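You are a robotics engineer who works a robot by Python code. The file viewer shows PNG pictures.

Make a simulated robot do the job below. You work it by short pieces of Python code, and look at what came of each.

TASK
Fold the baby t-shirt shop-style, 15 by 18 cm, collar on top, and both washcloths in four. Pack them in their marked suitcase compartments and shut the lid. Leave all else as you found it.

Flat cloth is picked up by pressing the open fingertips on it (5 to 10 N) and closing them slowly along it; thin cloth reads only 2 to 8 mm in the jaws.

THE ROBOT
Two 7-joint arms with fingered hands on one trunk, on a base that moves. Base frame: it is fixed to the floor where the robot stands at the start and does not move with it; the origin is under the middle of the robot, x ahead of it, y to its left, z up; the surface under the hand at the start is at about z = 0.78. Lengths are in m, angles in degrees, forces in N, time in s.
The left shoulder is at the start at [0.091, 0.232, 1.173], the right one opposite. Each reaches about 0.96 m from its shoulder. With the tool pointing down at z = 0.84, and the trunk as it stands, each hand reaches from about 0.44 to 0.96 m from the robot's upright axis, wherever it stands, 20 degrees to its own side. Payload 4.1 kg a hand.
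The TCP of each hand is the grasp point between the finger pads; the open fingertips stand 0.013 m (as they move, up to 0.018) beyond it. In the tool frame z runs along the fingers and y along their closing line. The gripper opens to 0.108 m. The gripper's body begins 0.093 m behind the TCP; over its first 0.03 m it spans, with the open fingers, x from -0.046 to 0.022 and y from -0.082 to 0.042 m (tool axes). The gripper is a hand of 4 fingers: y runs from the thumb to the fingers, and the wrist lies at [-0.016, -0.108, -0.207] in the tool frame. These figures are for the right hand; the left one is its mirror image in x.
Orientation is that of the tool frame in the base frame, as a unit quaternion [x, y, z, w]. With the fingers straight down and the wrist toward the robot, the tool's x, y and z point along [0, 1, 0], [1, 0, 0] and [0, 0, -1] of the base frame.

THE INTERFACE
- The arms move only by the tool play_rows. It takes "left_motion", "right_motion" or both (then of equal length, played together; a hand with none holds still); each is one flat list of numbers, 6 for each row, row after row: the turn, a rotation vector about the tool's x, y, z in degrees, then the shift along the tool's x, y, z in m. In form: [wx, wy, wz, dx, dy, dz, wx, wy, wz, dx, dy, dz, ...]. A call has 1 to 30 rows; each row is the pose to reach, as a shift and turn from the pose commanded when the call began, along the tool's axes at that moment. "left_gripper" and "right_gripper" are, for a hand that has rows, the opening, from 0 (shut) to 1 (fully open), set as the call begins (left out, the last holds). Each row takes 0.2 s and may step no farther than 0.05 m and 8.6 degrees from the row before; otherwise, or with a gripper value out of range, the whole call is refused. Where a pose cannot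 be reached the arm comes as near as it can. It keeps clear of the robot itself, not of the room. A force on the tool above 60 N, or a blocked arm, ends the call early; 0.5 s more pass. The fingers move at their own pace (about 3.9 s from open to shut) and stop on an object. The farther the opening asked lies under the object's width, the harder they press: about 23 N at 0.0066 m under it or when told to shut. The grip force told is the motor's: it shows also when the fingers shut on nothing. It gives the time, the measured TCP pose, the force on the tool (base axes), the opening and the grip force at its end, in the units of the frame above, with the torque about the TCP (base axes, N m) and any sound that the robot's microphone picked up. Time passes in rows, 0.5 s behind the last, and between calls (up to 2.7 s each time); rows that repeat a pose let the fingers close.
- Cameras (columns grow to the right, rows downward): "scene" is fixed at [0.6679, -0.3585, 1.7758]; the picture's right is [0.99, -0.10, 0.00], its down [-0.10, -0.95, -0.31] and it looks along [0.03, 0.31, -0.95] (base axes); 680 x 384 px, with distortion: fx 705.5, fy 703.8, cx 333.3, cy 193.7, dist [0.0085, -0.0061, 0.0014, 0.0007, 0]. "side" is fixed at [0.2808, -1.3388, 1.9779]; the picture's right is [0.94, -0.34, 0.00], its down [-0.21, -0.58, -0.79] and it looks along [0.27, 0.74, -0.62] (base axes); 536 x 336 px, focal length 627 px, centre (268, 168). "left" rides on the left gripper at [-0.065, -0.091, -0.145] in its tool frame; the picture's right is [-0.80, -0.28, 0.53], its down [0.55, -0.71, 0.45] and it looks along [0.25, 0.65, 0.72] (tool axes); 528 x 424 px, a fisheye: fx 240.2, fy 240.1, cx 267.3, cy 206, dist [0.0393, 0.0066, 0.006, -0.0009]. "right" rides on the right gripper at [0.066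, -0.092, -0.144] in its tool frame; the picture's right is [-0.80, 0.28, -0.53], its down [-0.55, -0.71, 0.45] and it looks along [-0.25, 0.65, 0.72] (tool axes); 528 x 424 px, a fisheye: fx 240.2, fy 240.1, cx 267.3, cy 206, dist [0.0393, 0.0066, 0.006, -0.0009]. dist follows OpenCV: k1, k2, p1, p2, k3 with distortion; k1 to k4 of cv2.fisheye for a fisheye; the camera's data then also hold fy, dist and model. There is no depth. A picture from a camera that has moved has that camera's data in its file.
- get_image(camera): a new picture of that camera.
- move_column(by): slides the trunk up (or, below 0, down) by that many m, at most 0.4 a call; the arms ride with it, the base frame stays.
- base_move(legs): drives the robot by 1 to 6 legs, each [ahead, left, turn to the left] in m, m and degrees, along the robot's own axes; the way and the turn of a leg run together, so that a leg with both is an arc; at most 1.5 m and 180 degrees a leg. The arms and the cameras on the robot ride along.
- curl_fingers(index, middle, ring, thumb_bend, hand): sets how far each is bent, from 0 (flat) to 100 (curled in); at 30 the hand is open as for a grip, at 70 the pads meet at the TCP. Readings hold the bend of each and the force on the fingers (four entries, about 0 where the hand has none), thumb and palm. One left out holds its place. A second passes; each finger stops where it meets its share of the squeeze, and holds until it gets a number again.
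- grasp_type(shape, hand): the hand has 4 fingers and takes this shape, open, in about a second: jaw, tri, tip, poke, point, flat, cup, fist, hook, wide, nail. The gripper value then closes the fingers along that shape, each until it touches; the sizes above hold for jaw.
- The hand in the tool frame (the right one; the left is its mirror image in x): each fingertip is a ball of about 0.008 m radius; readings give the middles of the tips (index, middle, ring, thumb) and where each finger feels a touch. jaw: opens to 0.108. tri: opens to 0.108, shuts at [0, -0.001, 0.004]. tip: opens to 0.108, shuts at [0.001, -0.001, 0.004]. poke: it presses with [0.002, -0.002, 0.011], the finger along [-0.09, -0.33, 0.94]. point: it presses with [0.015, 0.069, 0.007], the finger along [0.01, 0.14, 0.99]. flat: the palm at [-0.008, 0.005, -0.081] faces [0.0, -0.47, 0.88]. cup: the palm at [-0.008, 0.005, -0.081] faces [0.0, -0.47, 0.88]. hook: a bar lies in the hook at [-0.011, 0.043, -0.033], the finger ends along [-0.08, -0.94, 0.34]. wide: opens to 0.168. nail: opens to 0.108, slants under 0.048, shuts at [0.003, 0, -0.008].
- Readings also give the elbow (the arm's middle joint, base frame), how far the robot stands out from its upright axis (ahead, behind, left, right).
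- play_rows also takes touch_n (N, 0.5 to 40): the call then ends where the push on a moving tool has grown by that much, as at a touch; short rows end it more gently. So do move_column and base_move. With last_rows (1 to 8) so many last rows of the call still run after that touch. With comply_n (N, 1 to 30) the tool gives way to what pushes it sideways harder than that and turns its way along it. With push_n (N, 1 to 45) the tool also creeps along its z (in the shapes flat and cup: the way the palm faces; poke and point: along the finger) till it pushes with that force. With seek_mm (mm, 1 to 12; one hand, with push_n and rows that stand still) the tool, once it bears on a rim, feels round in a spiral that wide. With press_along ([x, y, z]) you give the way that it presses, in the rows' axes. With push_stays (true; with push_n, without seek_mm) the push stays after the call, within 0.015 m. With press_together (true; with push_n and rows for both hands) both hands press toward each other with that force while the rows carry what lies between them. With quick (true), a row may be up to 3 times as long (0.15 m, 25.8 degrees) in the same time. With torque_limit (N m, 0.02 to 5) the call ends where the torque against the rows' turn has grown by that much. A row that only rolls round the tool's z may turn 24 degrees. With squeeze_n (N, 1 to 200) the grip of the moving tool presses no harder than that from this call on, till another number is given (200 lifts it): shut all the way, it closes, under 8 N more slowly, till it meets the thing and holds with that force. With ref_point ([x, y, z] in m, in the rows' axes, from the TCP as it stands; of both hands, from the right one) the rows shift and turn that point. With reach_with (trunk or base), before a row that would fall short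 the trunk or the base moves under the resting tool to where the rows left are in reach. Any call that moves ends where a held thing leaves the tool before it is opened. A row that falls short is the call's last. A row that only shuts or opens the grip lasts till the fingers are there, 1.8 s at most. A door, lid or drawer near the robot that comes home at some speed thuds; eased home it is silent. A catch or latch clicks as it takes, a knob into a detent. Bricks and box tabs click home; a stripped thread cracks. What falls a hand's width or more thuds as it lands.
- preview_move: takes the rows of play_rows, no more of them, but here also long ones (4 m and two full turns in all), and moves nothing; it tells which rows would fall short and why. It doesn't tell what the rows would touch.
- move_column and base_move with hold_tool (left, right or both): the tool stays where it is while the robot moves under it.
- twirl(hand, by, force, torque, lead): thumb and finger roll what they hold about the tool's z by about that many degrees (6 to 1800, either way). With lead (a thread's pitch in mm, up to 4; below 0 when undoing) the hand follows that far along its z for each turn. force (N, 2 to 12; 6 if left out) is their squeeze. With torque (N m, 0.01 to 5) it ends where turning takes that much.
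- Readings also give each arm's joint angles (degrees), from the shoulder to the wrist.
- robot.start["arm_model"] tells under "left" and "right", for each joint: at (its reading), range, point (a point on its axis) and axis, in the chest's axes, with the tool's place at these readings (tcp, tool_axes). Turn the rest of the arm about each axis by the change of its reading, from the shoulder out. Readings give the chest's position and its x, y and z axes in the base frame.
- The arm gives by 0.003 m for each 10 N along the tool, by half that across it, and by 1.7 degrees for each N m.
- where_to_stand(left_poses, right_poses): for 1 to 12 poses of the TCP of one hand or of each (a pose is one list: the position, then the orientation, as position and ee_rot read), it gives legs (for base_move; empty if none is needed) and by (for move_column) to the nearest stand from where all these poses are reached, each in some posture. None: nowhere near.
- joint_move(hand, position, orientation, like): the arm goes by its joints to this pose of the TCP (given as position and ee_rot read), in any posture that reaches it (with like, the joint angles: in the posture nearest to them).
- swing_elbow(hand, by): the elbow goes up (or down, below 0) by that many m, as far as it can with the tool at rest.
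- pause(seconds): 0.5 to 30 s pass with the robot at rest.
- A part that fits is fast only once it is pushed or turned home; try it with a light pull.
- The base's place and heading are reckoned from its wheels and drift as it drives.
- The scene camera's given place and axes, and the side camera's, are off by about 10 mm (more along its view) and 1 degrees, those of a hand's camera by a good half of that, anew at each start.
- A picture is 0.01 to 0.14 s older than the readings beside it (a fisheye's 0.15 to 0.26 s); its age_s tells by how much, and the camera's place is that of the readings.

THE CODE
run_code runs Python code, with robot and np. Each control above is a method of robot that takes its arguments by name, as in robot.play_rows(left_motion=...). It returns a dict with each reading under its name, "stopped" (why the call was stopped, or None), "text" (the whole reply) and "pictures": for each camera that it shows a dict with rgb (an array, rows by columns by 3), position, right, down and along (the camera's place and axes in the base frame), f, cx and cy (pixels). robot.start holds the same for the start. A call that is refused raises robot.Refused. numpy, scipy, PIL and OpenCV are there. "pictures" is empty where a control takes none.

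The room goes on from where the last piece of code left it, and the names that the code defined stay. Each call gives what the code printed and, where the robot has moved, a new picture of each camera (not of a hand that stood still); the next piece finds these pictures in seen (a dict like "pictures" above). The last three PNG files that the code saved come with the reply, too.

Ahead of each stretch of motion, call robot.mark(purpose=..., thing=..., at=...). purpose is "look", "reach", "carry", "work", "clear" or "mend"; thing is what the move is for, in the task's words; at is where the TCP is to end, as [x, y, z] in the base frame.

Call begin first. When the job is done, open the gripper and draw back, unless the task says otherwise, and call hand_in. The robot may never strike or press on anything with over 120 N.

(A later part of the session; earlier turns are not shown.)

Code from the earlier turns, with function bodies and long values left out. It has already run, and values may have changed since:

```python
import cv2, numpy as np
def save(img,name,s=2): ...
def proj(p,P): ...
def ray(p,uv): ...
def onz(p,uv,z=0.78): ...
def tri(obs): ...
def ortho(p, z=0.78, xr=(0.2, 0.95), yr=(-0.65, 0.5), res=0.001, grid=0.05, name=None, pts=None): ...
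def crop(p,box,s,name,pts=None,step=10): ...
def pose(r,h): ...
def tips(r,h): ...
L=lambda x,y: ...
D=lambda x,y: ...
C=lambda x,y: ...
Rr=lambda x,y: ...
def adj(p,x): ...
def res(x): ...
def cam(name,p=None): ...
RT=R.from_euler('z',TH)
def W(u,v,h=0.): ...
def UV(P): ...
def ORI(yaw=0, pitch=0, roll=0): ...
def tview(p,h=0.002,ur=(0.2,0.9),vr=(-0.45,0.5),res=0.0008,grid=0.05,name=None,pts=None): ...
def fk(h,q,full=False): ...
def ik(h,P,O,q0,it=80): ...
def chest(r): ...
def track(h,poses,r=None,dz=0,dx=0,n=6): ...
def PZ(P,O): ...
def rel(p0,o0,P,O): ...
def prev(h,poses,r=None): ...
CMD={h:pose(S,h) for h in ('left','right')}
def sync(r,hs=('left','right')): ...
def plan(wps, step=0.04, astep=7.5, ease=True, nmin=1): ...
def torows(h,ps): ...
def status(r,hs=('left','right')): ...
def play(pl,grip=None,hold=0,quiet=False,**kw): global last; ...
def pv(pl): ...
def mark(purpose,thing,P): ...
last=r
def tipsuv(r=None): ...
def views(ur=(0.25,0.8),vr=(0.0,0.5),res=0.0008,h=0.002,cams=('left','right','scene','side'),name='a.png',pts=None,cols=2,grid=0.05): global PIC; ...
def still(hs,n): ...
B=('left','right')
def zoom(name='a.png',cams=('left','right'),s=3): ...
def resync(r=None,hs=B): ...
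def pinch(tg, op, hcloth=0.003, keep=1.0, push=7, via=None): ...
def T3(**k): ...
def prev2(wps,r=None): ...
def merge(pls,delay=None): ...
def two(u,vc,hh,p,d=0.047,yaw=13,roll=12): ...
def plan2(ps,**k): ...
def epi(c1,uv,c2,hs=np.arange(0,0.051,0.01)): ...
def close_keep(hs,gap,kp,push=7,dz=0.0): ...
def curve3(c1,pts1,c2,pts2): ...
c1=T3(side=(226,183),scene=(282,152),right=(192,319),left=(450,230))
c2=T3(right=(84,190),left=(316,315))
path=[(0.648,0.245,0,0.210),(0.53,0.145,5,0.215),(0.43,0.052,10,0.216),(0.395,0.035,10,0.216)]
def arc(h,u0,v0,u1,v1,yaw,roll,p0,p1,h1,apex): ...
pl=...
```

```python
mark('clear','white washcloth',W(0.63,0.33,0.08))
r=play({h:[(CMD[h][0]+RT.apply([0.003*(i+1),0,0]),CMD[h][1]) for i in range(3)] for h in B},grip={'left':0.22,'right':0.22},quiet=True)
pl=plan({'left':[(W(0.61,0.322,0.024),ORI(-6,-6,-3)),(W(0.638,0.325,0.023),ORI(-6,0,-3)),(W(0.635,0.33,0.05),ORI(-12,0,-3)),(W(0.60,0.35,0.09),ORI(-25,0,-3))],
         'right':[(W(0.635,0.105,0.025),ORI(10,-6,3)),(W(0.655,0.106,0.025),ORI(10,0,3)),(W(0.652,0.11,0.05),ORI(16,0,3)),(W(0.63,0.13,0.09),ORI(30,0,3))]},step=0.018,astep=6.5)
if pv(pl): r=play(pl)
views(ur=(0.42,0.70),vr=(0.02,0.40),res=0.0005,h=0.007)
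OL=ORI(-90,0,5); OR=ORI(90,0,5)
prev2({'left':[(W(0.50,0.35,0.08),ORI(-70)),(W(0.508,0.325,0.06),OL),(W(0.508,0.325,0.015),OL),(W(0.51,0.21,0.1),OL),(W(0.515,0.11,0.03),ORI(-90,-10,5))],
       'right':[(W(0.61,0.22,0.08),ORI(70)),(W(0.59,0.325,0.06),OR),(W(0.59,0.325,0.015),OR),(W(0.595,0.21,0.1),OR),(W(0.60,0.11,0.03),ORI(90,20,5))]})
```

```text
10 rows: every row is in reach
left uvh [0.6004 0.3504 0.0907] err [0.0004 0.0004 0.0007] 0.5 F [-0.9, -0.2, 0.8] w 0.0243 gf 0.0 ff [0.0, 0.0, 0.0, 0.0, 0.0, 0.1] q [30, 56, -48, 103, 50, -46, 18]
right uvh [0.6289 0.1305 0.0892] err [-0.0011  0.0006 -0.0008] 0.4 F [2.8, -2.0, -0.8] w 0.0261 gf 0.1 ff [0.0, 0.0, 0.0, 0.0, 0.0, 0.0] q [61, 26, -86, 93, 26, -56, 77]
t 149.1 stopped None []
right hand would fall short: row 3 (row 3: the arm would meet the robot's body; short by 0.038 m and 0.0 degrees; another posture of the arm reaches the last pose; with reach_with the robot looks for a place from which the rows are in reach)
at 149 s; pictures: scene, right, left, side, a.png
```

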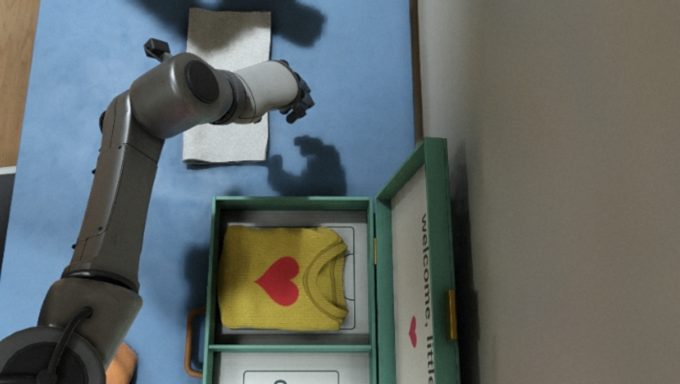

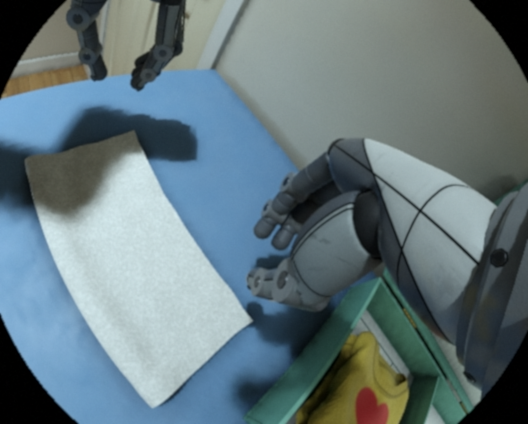

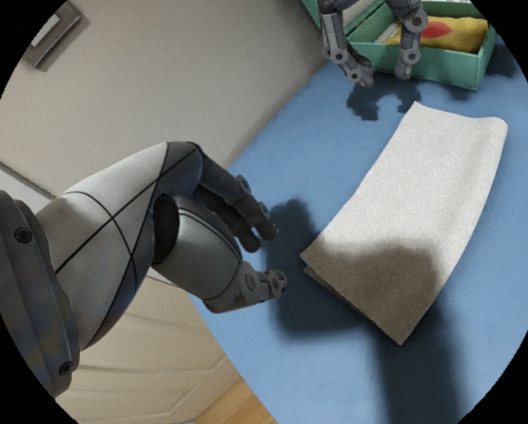

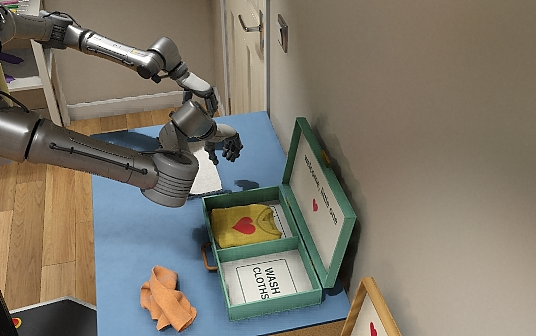

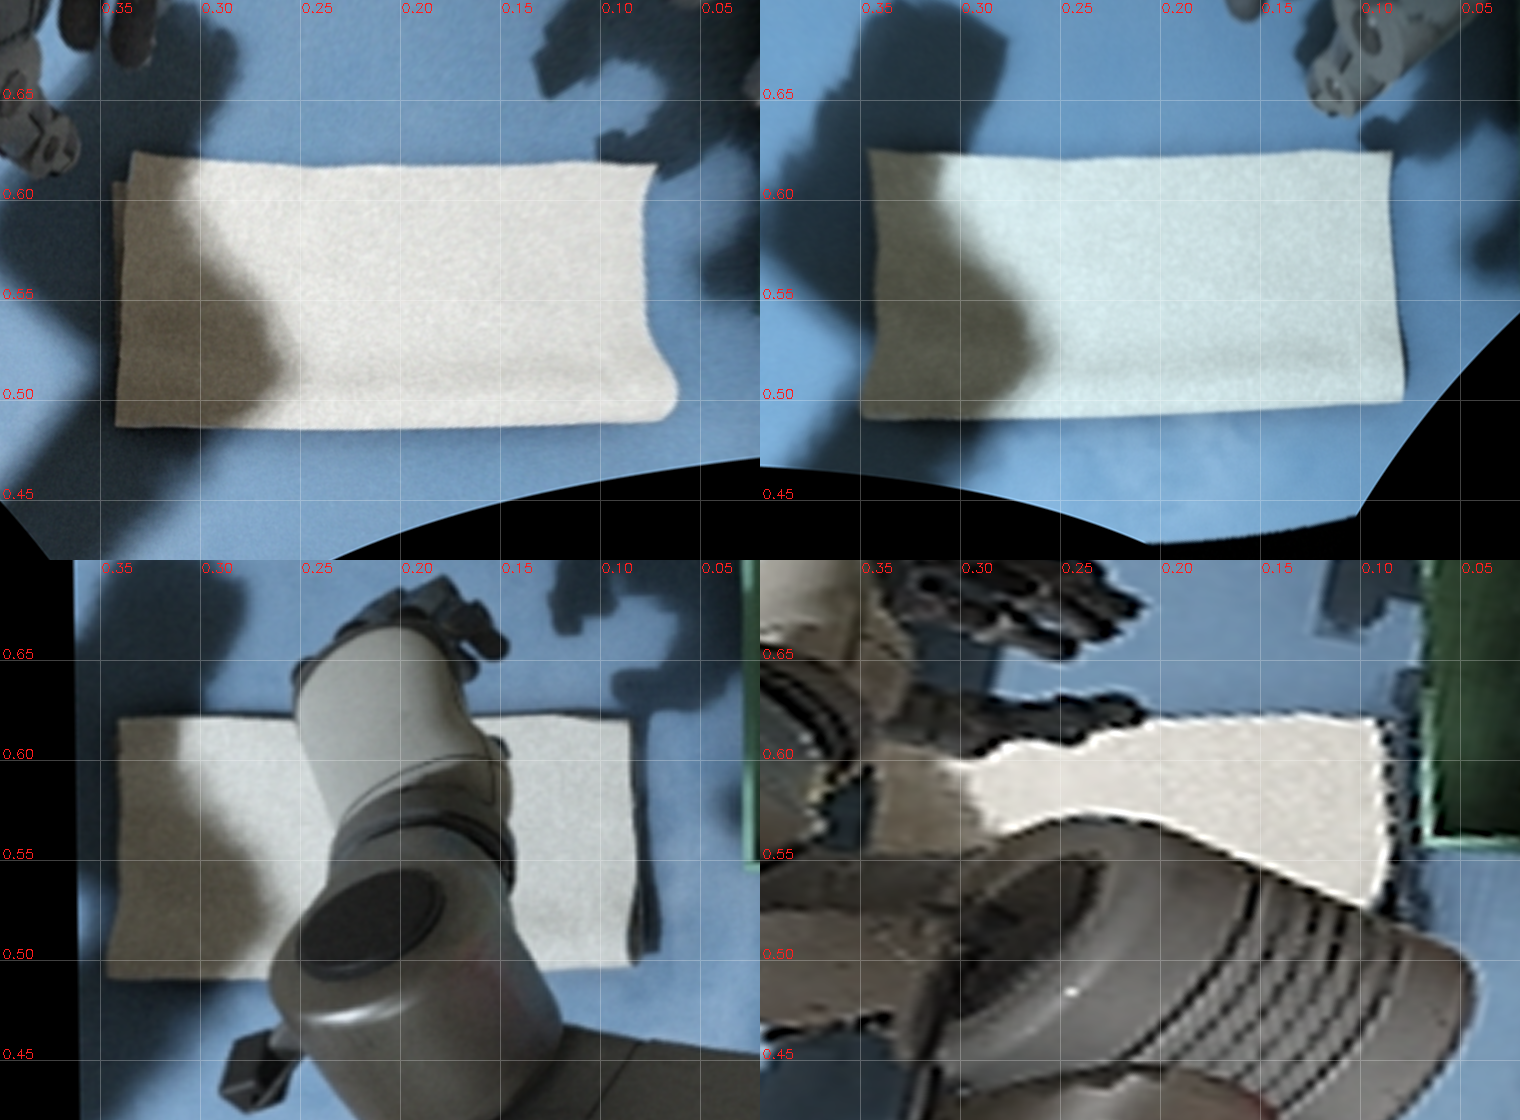

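```python
OL=ORI(-90,0,-6); OR=ORI(90,0,-6)
mark('reach','white washcloth',W(0.60,0.099,0.015))
via={'left':[(W(0.61,0.30,0.10),ORI(-50,0,-4)),(W(0.603,0.18,0.095),ORI(-85,0,-6)),(W(0.601,0.105,0.065),OL)],'right':[(W(0.57,0.105,0.095),ORI(55,0,0)),(W(0.52,0.095,0.085),ORI(85,0,-6)),(W(0.517,0.099,0.062),OR)]}
r=pinch({'left':(0.601,0.099,OL),'right':(0.517,0.100,OR)},0.28,hcloth=0.005,keep={'left':1,'right':-1},via=via)
if r is not None:
    zoom()
    mark('work','white washcloth',W(0.596,0.313,0.032))
    pl=plan({'left':[(W(0.601,0.122,0.05),ORI(-90,2,-6)),(W(0.60,0.16,0.088),ORI(-90,6,-6))],'right':[(W(0.517,0.126,0.05),OR),(W(0.516,0.163,0.088),ORI(90,-2,-6))]},step=0.022)
    if pv(pl): r=play(pl); zoom('b.png')
```

```text
14 rows: every row is in reach
left uvh [0.6019 0.0982 0.0165] err [ 0.0008 -0.0009 -0.001 ] 0.4 F [-1.0, -0.4, 6.6] w 0.0297 gf 0.1 ff [0.0, 0.0, 0.0, 0.0, 0.1, 0.0] q [51, 26, -63, 73, 91, -60, -54]
right uvh [0.5165 0.0997 0.0168] err [-0.0006 -0.0003 -0.0007] 0.3 F [2.8, -1.2, 5.6] w 0.0308 gf 0.0 ff [0.0, 0.1, 0.0, 0.0, 0.0, 0.0] q [66, 32, -108, 98, 30, -21, 32]
t 154.1 stopped None []
left uvh [0.6021 0.1117 0.0174] err [ 0.001  -0.0005 -0.0001] 0.4 F [-1.8, -1.4, 6.5] w 0.0 gf 23.2 ff [0.0, 0.0, 0.0, 0.0, 0.0, 0.0] q [51, 27, -62, 73, 92, -61, -55]
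right uvh [0.5176 0.1187 0.0172] err [ 0.0006 -0.0005 -0.0003] 0.4 F [3.5, -3.0, 7.2] w 0.0 gf 23.3 ff [0.0, 0.1, 0.1, 0.1, 0.0, 0.1] q [67, 29, -108, 96, 32, -21, 33]
t 156.2 stopped None []
5 rows: every row is in reach
left uvh [0.598  0.1608 0.0882] err [-0.0019  0.001   0.0002] 0.3 F [-5.9, -0.1, -0.4] w 0.0 gf 23.0 ff [0.0, 0.1, 0.0, 0.0, 0.0, 0.1] q [49, 37, -54, 83, 99, -65, -56]
right uvh [0.5157 0.1633 0.088 ] err [-0.0003  0.0003  0.    ] 0.4 F [4.3, -1.7, -0.6] w 0.0 gf 22.9 ff [0.0, 0.0, 0.0, 0.0, 0.1, 0.0] q [77, 26, -107, 102, 40, -27, 36]
t 157.8 stopped None []
at 158 s; pictures: scene, right, left, side, a.png, b.png
```

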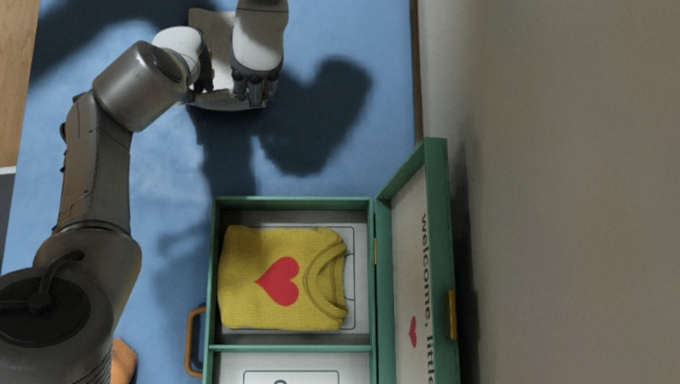

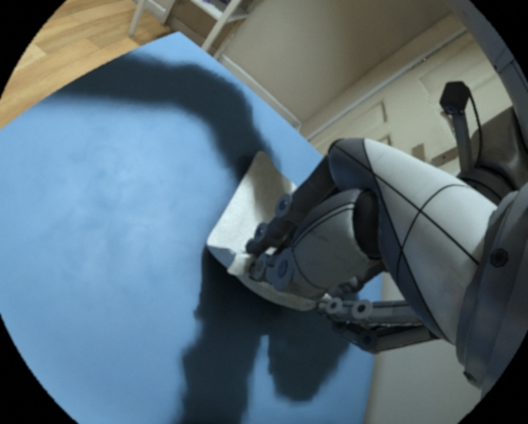

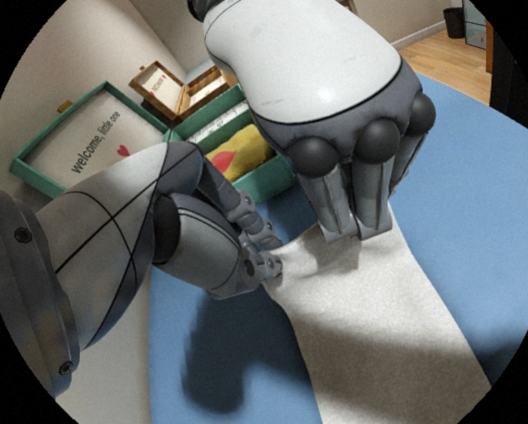

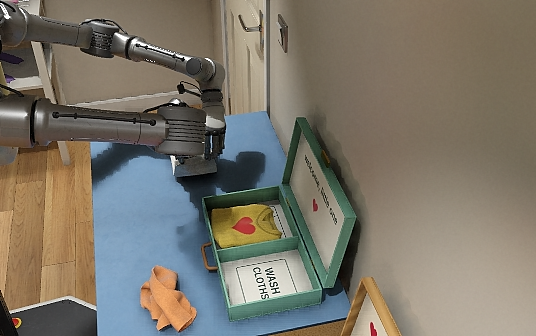

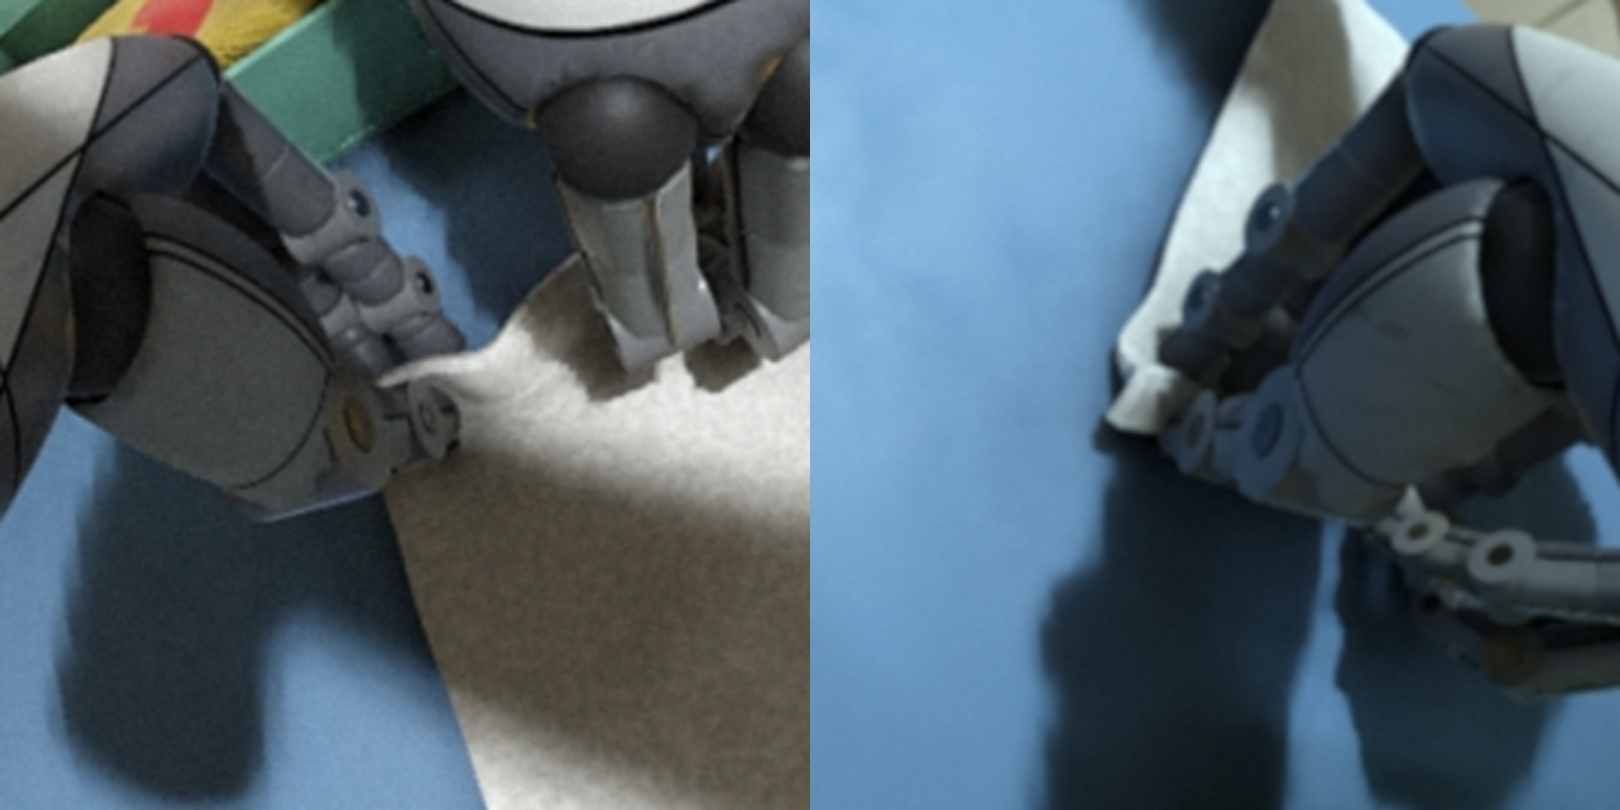

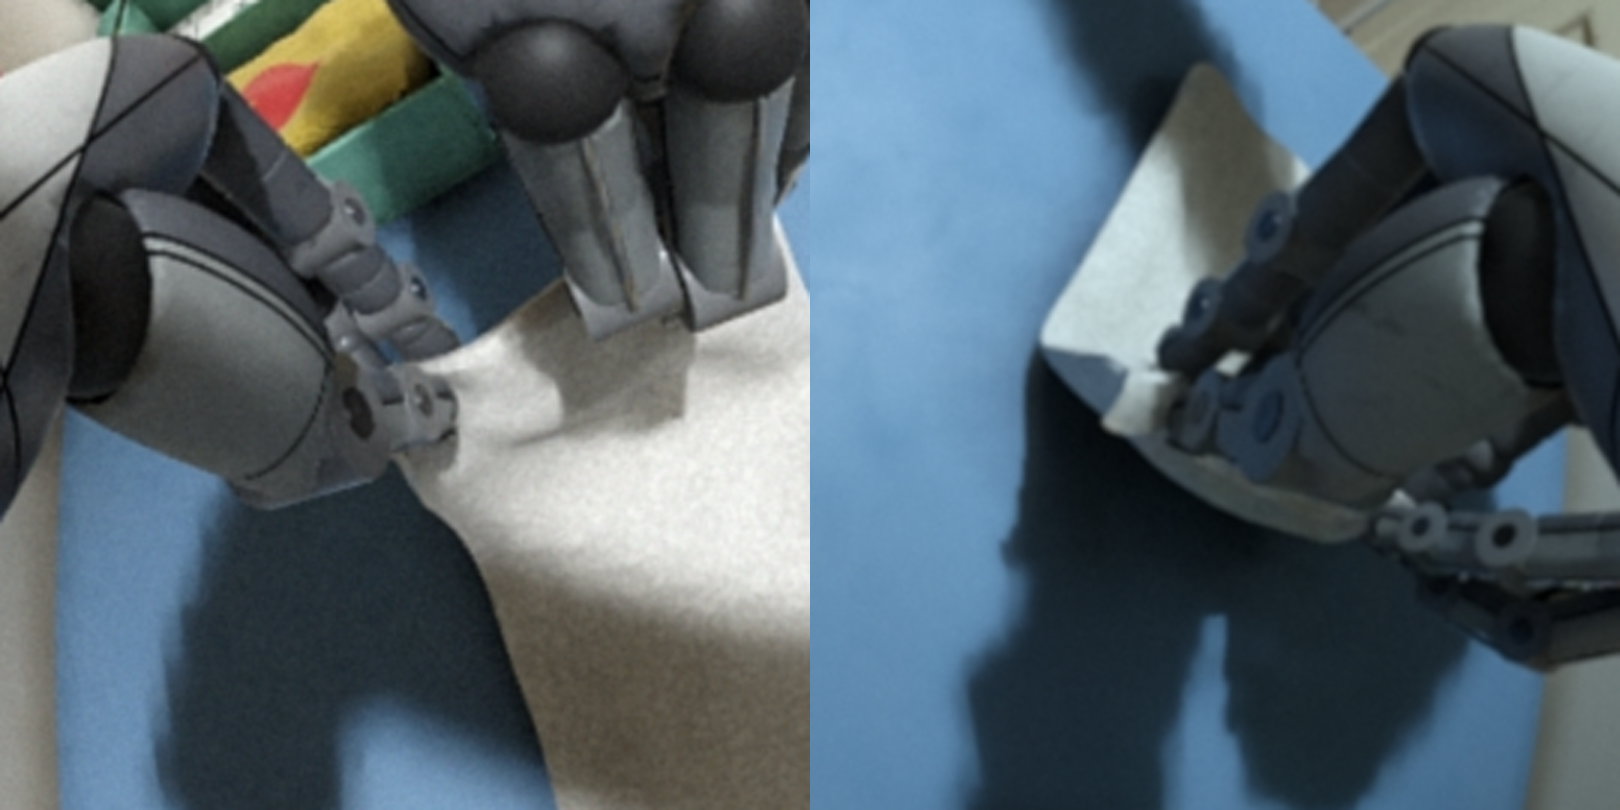

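```python
path=[(0.215,0.10,12,-3,0.597,0.516),(0.27,0.078,19,-5,0.595,0.515),(0.302,0.045,23,-6,0.594,0.514),(0.314,0.031,25,-6,0.594,0.514)]
pl=plan({'left':[(W(ul,v,hh),ORI(-90,pL,-6)) for v,hh,pL,pR,ul,ur in path],'right':[(W(ur,v+0.003,hh),ORI(90,pR,-6)) for v,hh,pL,pR,ul,ur in path]},step=0.022)
if pv(pl): r=play(pl)
views(ur=(0.43,0.68),vr=(0.14,0.40),res=0.0004,h=0.008,pts=tipsuv()); zoom('b.png')
```

```text
10 rows: every row is in reach
left uvh [0.5939 0.3151 0.0315] err [0.     0.0011 0.0005] 0.4 F [-1.3, -0.5, 1.8] w 0.0 gf 22.6 ff [0.0, 0.0, 0.0, 0.0, 0.0, 0.0] q [46, 34, -38, 41, 118, -87, -99]
right uvh [0.5133 0.3182 0.0316] err [-0.0006  0.0013  0.0006] 0.4 F [1.8, -0.9, 0.3] w 0.0 gf 22.9 ff [0.0, 0.1, 0.0, 0.0, 0.0, 0.1] q [82, -3, -113, 69, 65, -22, 25]
t 160.3 stopped None []
at 162 s; pictures: scene, right, left, side, a.png, b.png
```

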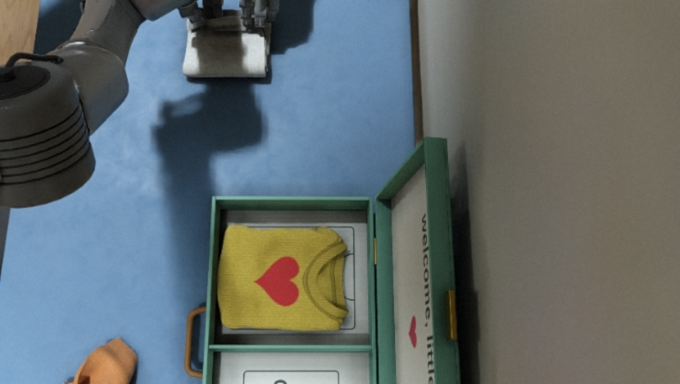

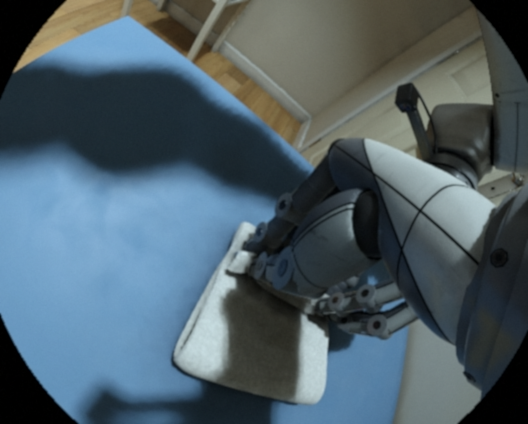

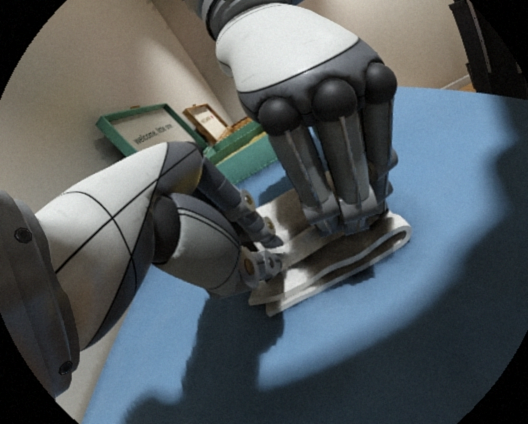

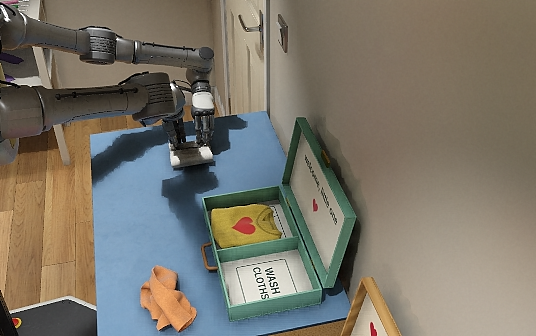

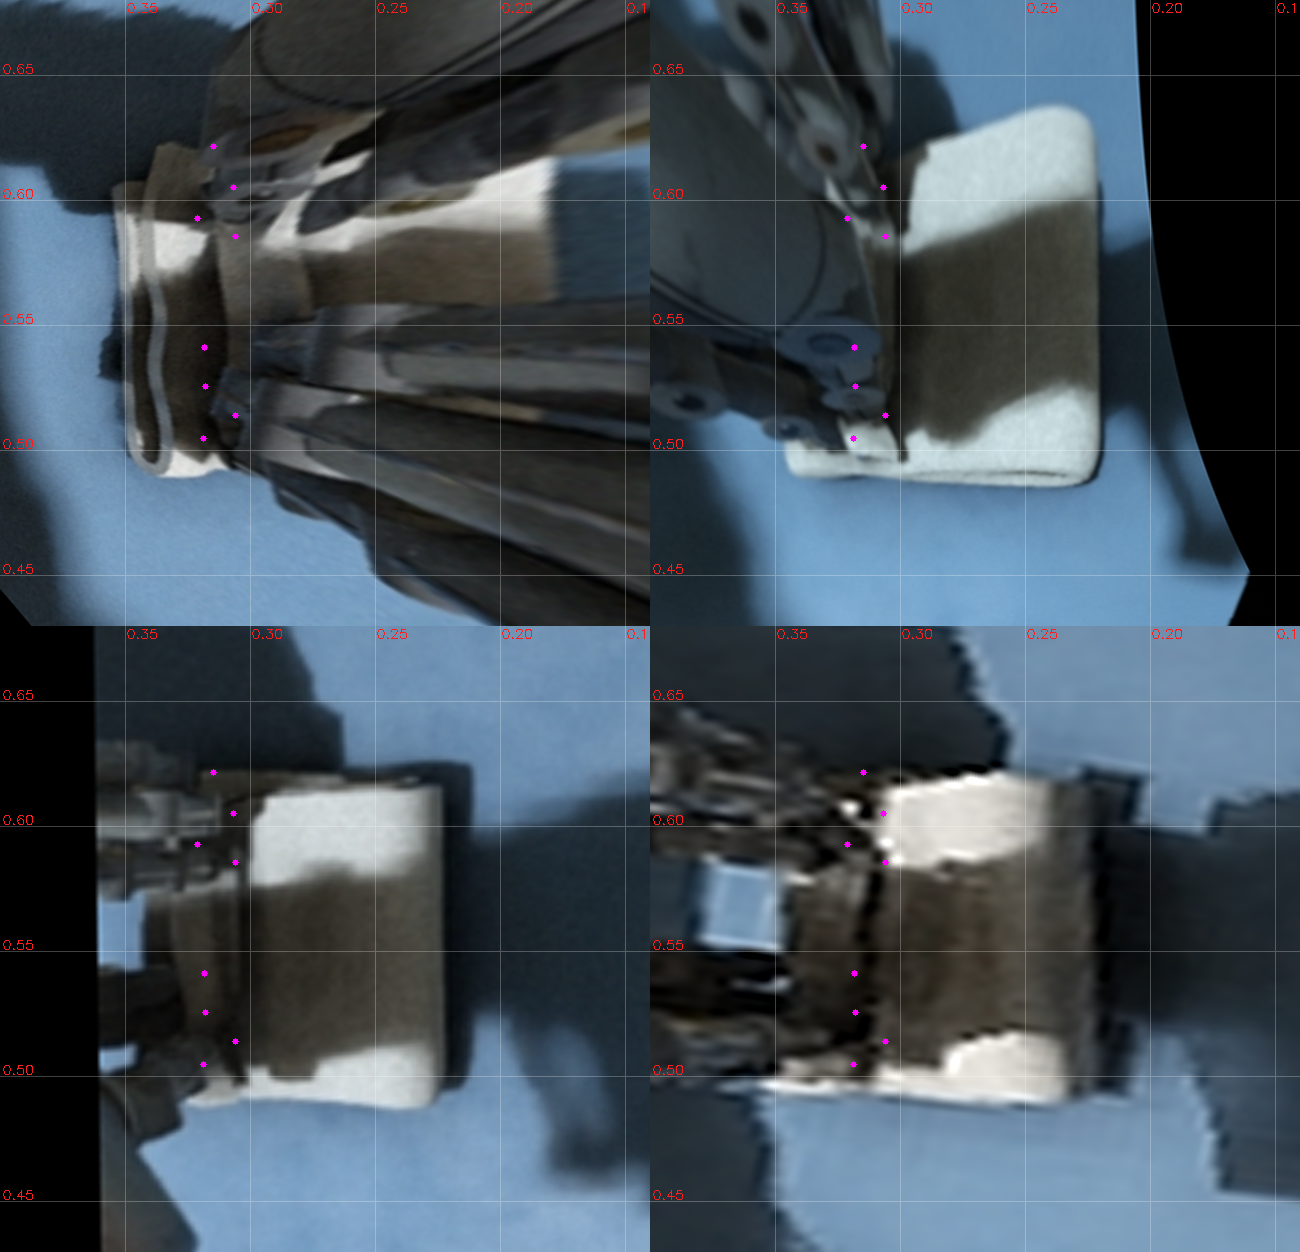

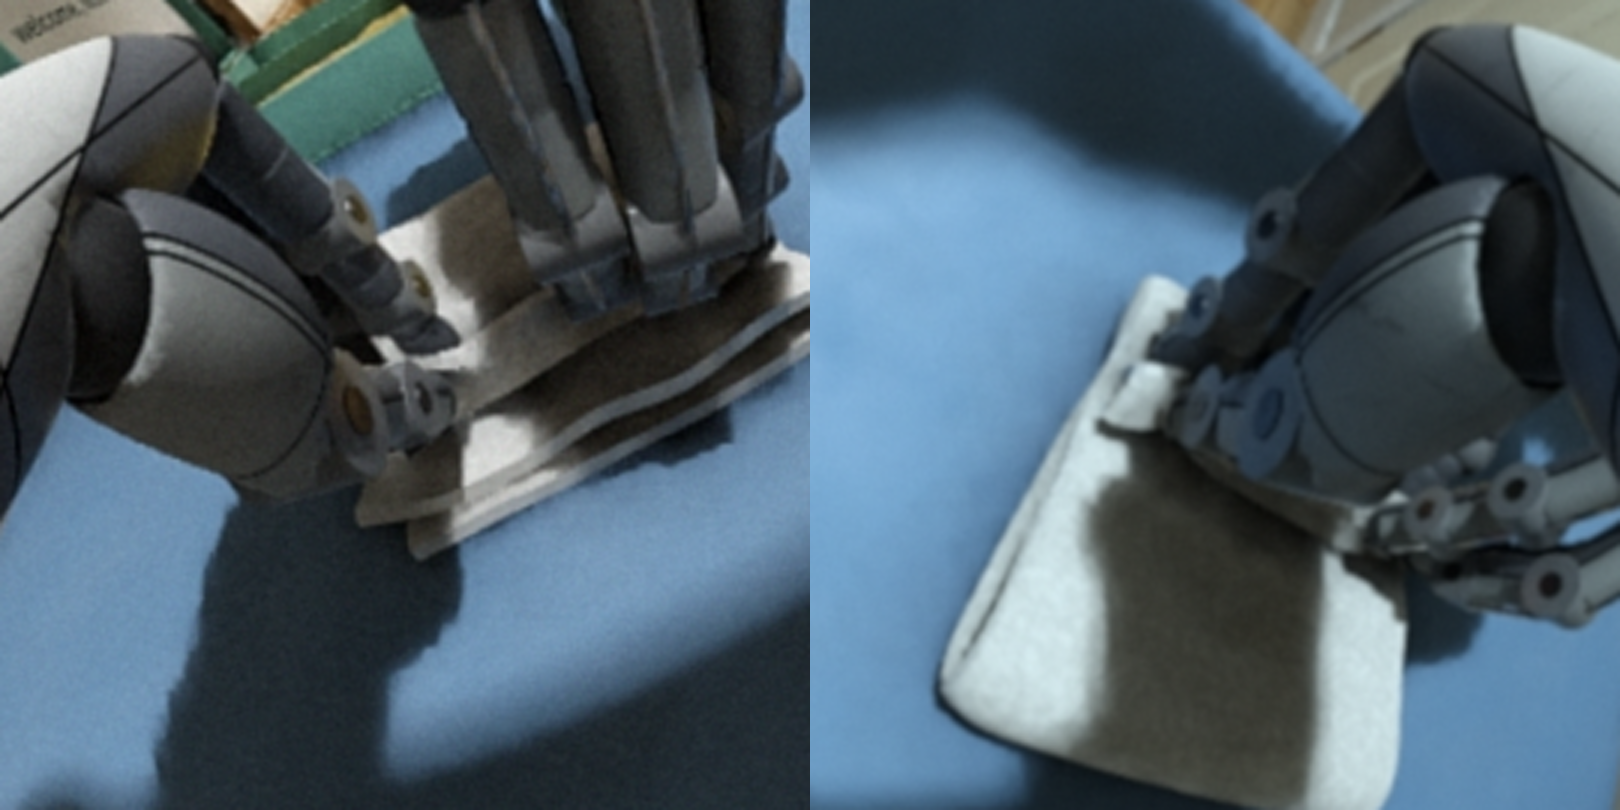

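```python
mark('clear','white washcloth',W(0.594,0.38,0.09))
a={'left':[(W(0.594,0.335,0.033),ORI(-90,16,-6)),(W(0.594,0.362,0.032),ORI(-90,10,-6)),(W(0.596,0.37,0.055),ORI(-88,6,-6)),(W(0.58,0.36,0.13),ORI(-75,0,-6))],
   'right':[(W(0.513,0.333,0.034),ORI(90,2,-6)),(W(0.513,0.345,0.038),ORI(90,8,-6)),(W(0.513,0.335,0.06),ORI(90,10,-5)),(W(0.535,0.235,0.09),ORI(90,8,0))]}
pl=plan(a,step=0.02)
if pv(pl):
    r=play(still(B,2),grip={'left':0.2,'right':0.2},quiet=True)
    r=play(pl)
    views(ur=(0.43,0.68),vr=(0.14,0.40),res=0.0004,h=0.015)
```

```text
11 rows: every row is in reach
left uvh [0.5787 0.3597 0.1307] err [-0.0013 -0.0002  0.0007] 0.4 F [-1.4, 0.1, 1.0] w 0.0214 gf 0.1 ff [0.0, 0.0, 0.0, 0.0, 0.0, 0.1] q [44, 58, -48, 89, 104, -66, -53]
right uvh [0.5336 0.2349 0.0905] err [-0.0014  0.      0.0005] 0.4 F [1.4, 0.8, -0.9] w 0.022 gf 0.1 ff [0.0, 0.0, 0.0, 0.1, 0.0, 0.1] q [76, 20, -105, 89, 54, -14, 26]
t 167.9 stopped None []
at 168 s; pictures: scene, right, left, side, a.png
```

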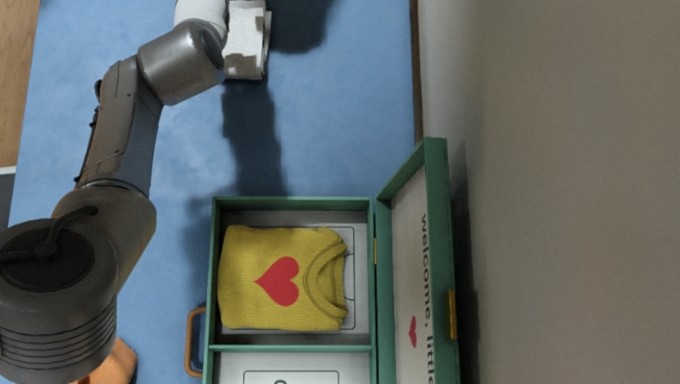

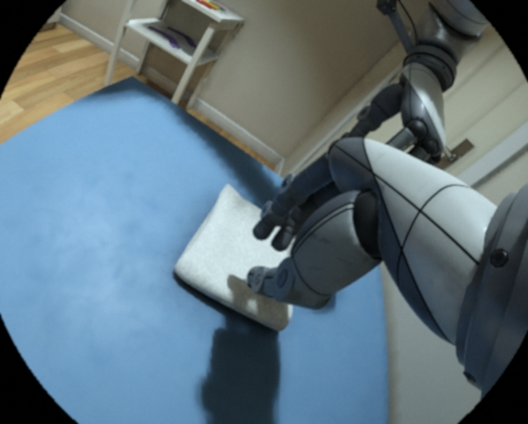

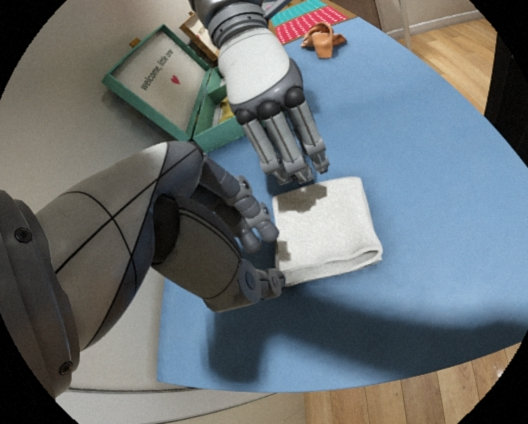

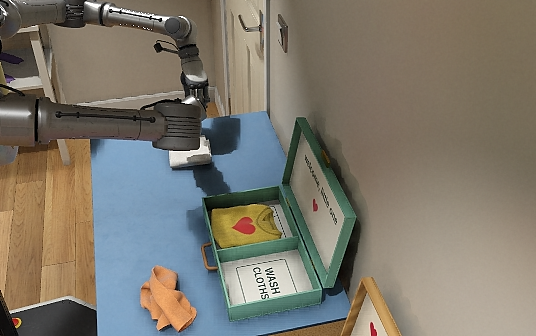

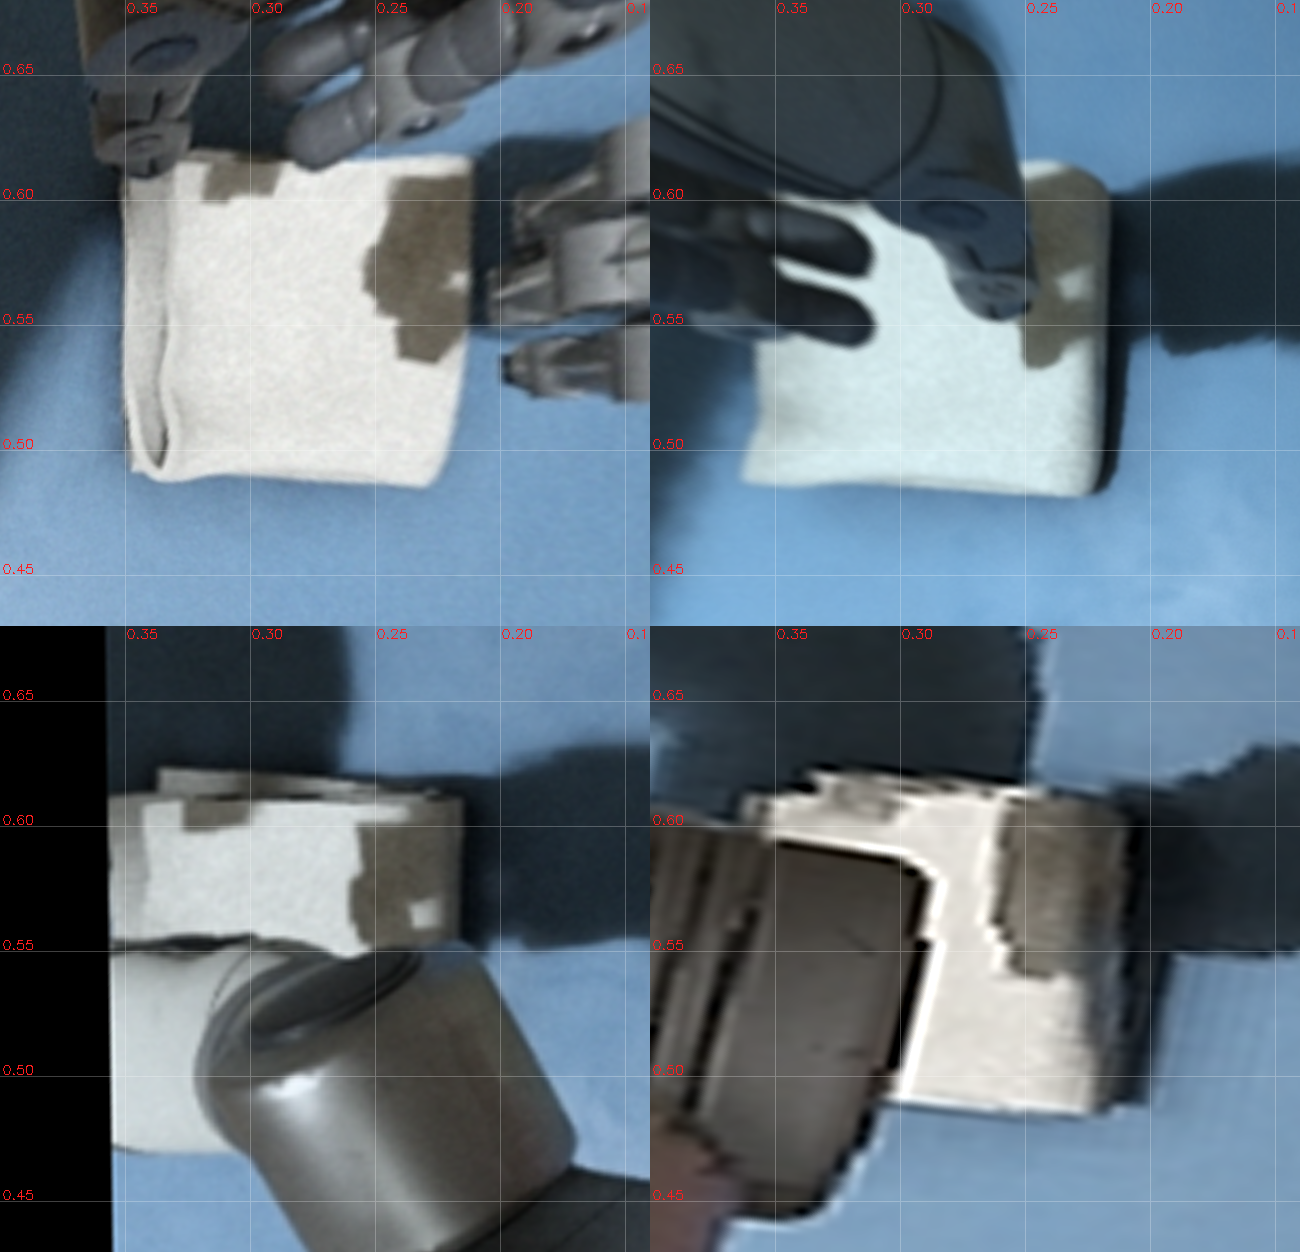

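```python
H=('right',); O=ORI(90,8,0)
mark('reach','white washcloth',W(0.548,0.231,0.018))
pl=plan({'right':[(W(0.547,0.231,0.052),O),(W(0.548,0.231,0.020),O)]},step=0.022)
if pv(pl):
    r=play(pl,grip={'right':0.29},quiet=True)
    r=play(still(H,3),push_n=7)
    r=close_keep(H,0.031,-1,dz=-0.001); zoom('a.png')
    mark('carry','white washcloth',W(0.73,-0.284,0.2))
    pl=plan({'right':[(W(0.548,0.256,0.055),ORI(90,6)),(W(0.548,0.27,0.11),ORI(90,3))]},step=0.022)
    if pv(pl): r=play(pl); zoom('b.png')
```

```text
4 rows: every row is in reach
right uvh [0.5471 0.2312 0.0195] err [-0.0008  0.0003 -0.0005] 0.4 F [-0.6, -1.1, 4.6] w 0.0319 gf 0.1 ff [0.0, 0.1, 0.0, 0.0, 0.1, 0.0] q [73, 14, -111, 77, 59, -5, 20]
t 170.0 stopped None []
right uvh [0.5478 0.25   0.0213] err [-0.0001  0.0007  0.0023] 0.6 F [-0.1, -2.1, 7.8] w 0.0 gf 23.1 ff [0.2, 0.0, 0.0, 0.0, 0.1, 0.0] q [75, 11, -113, 75, 61, -4, 21]
t 172.1 stopped None []
5 rows: every row is in reach
right uvh [0.5464 0.2707 0.1113] err [-0.0015  0.0009  0.0013] 0.5 F [0.3, -1.6, -0.3] w 0.0 gf 22.8 ff [0.0, 0.1, 0.0, 0.0, 0.1, 0.1] q [90, 12, -114, 84, 70, -9, 26]
t 174.9 stopped None []
at 175 s; pictures: scene, right, side, a.png, b.png
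```

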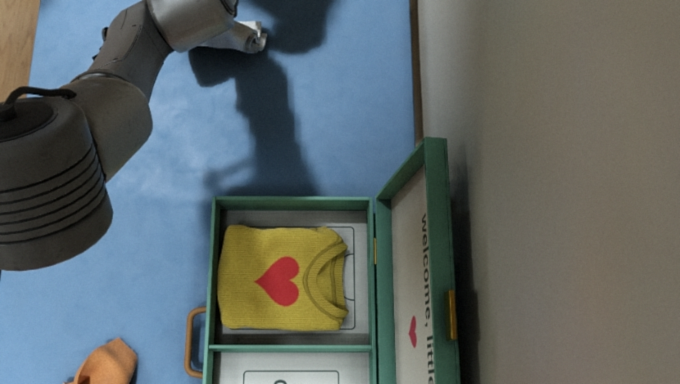

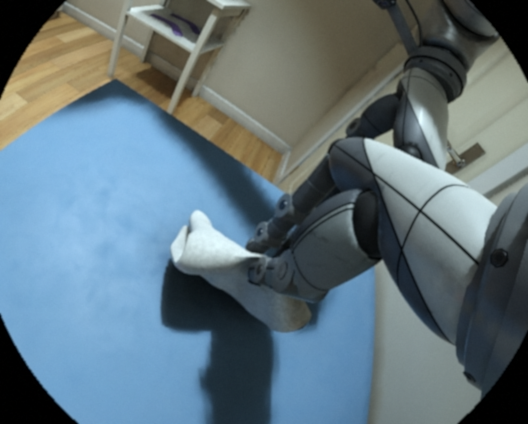

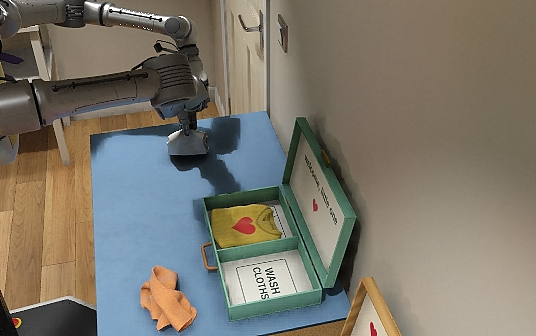

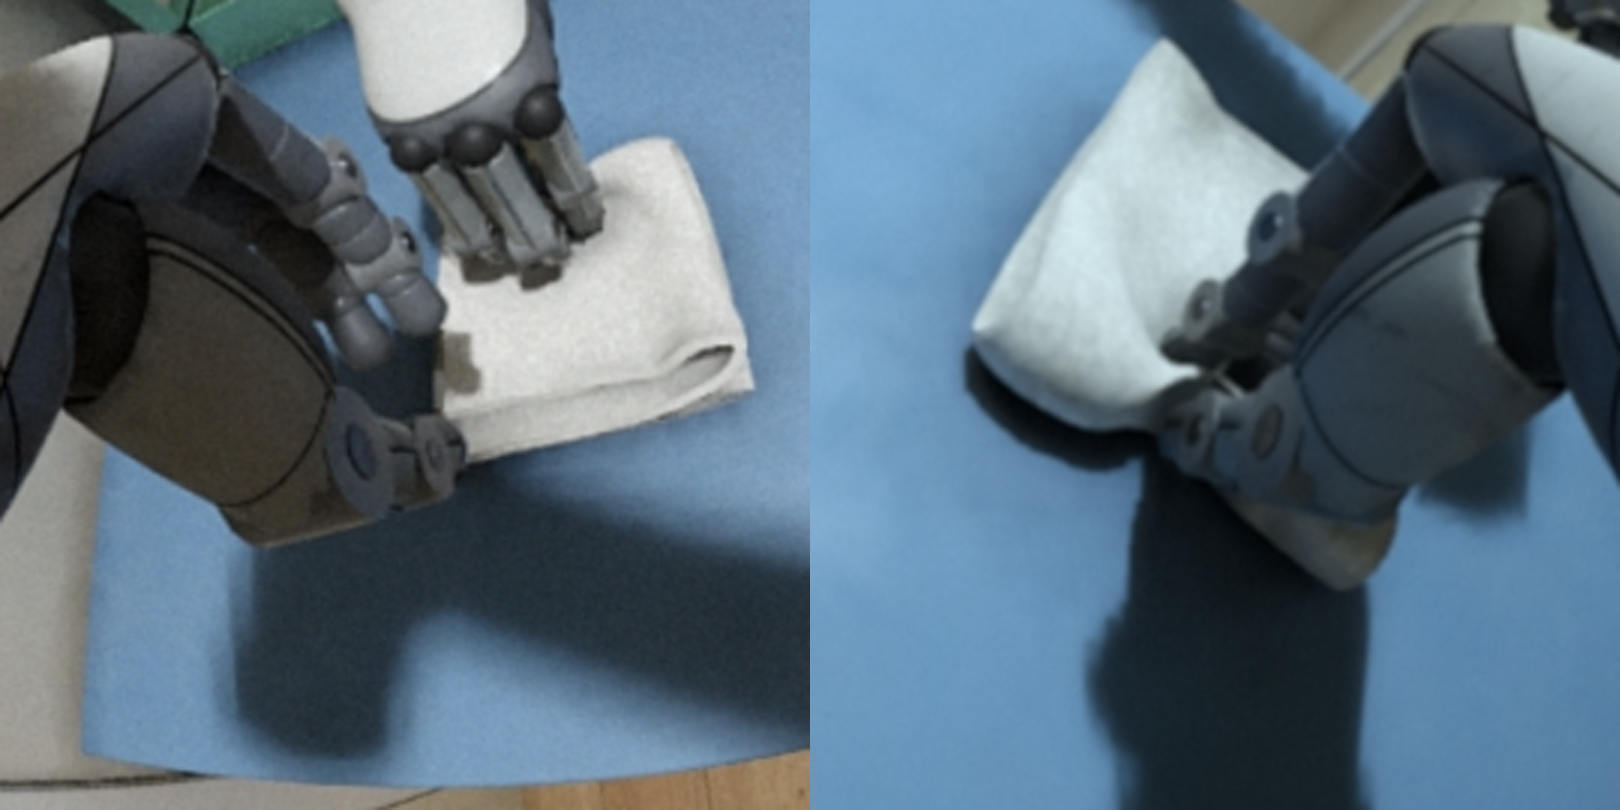

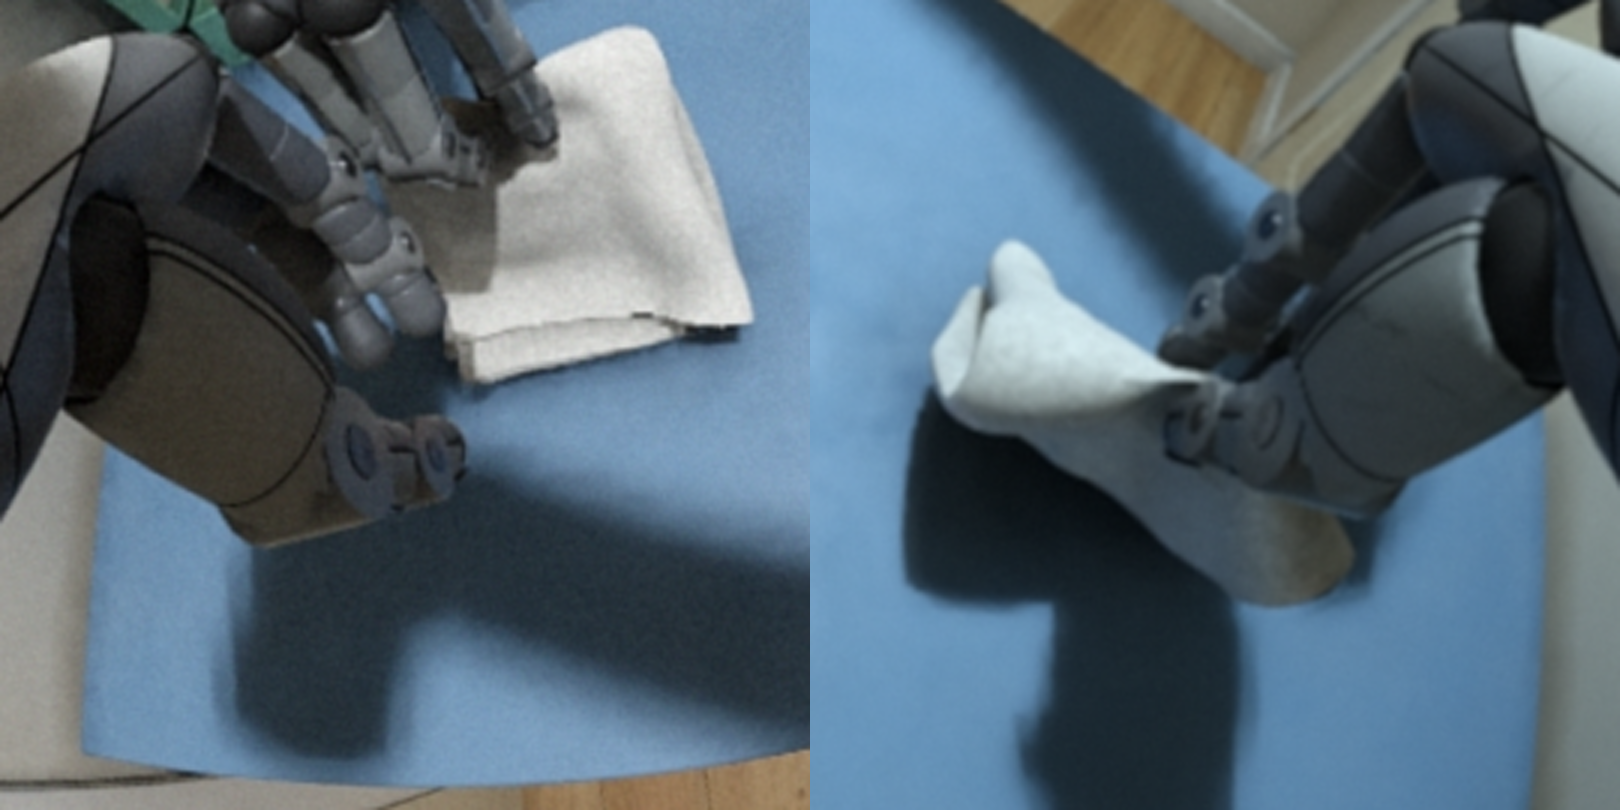

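```python
pl=plan({'right':[(W(0.552,0.25,0.17),ORI(86,0)),(W(0.60,0.06,0.21),ORI(55,3)),(W(0.68,-0.18,0.21),ORI(20,8)),(W(0.73,-0.284,0.20),ORI(0,12))]},step=0.034,astep=6)
if pv(pl): r=play(pl)
PIC={c:cam(c) for c in ('left','right','scene','side')}
crop(PIC['side'],(200,160,360,336),5,'c.png'); zoom('b.png',cams=('right',))
```

```text
21 rows: every row is in reach
right uvh [ 0.729  -0.2829  0.2021] err [-0.0008  0.0012  0.0021] 0.4 F [0.4, -0.5, -1.9] w 0.0 gf 22.6 ff [0.1, 0.0, 0.0, 0.0, 0.0, 0.1] q [57, 74, -85, 108, 16, -47, 94]
t 180.3 stopped None []
at 181 s; pictures: scene, right, side, c.png, b.png
```

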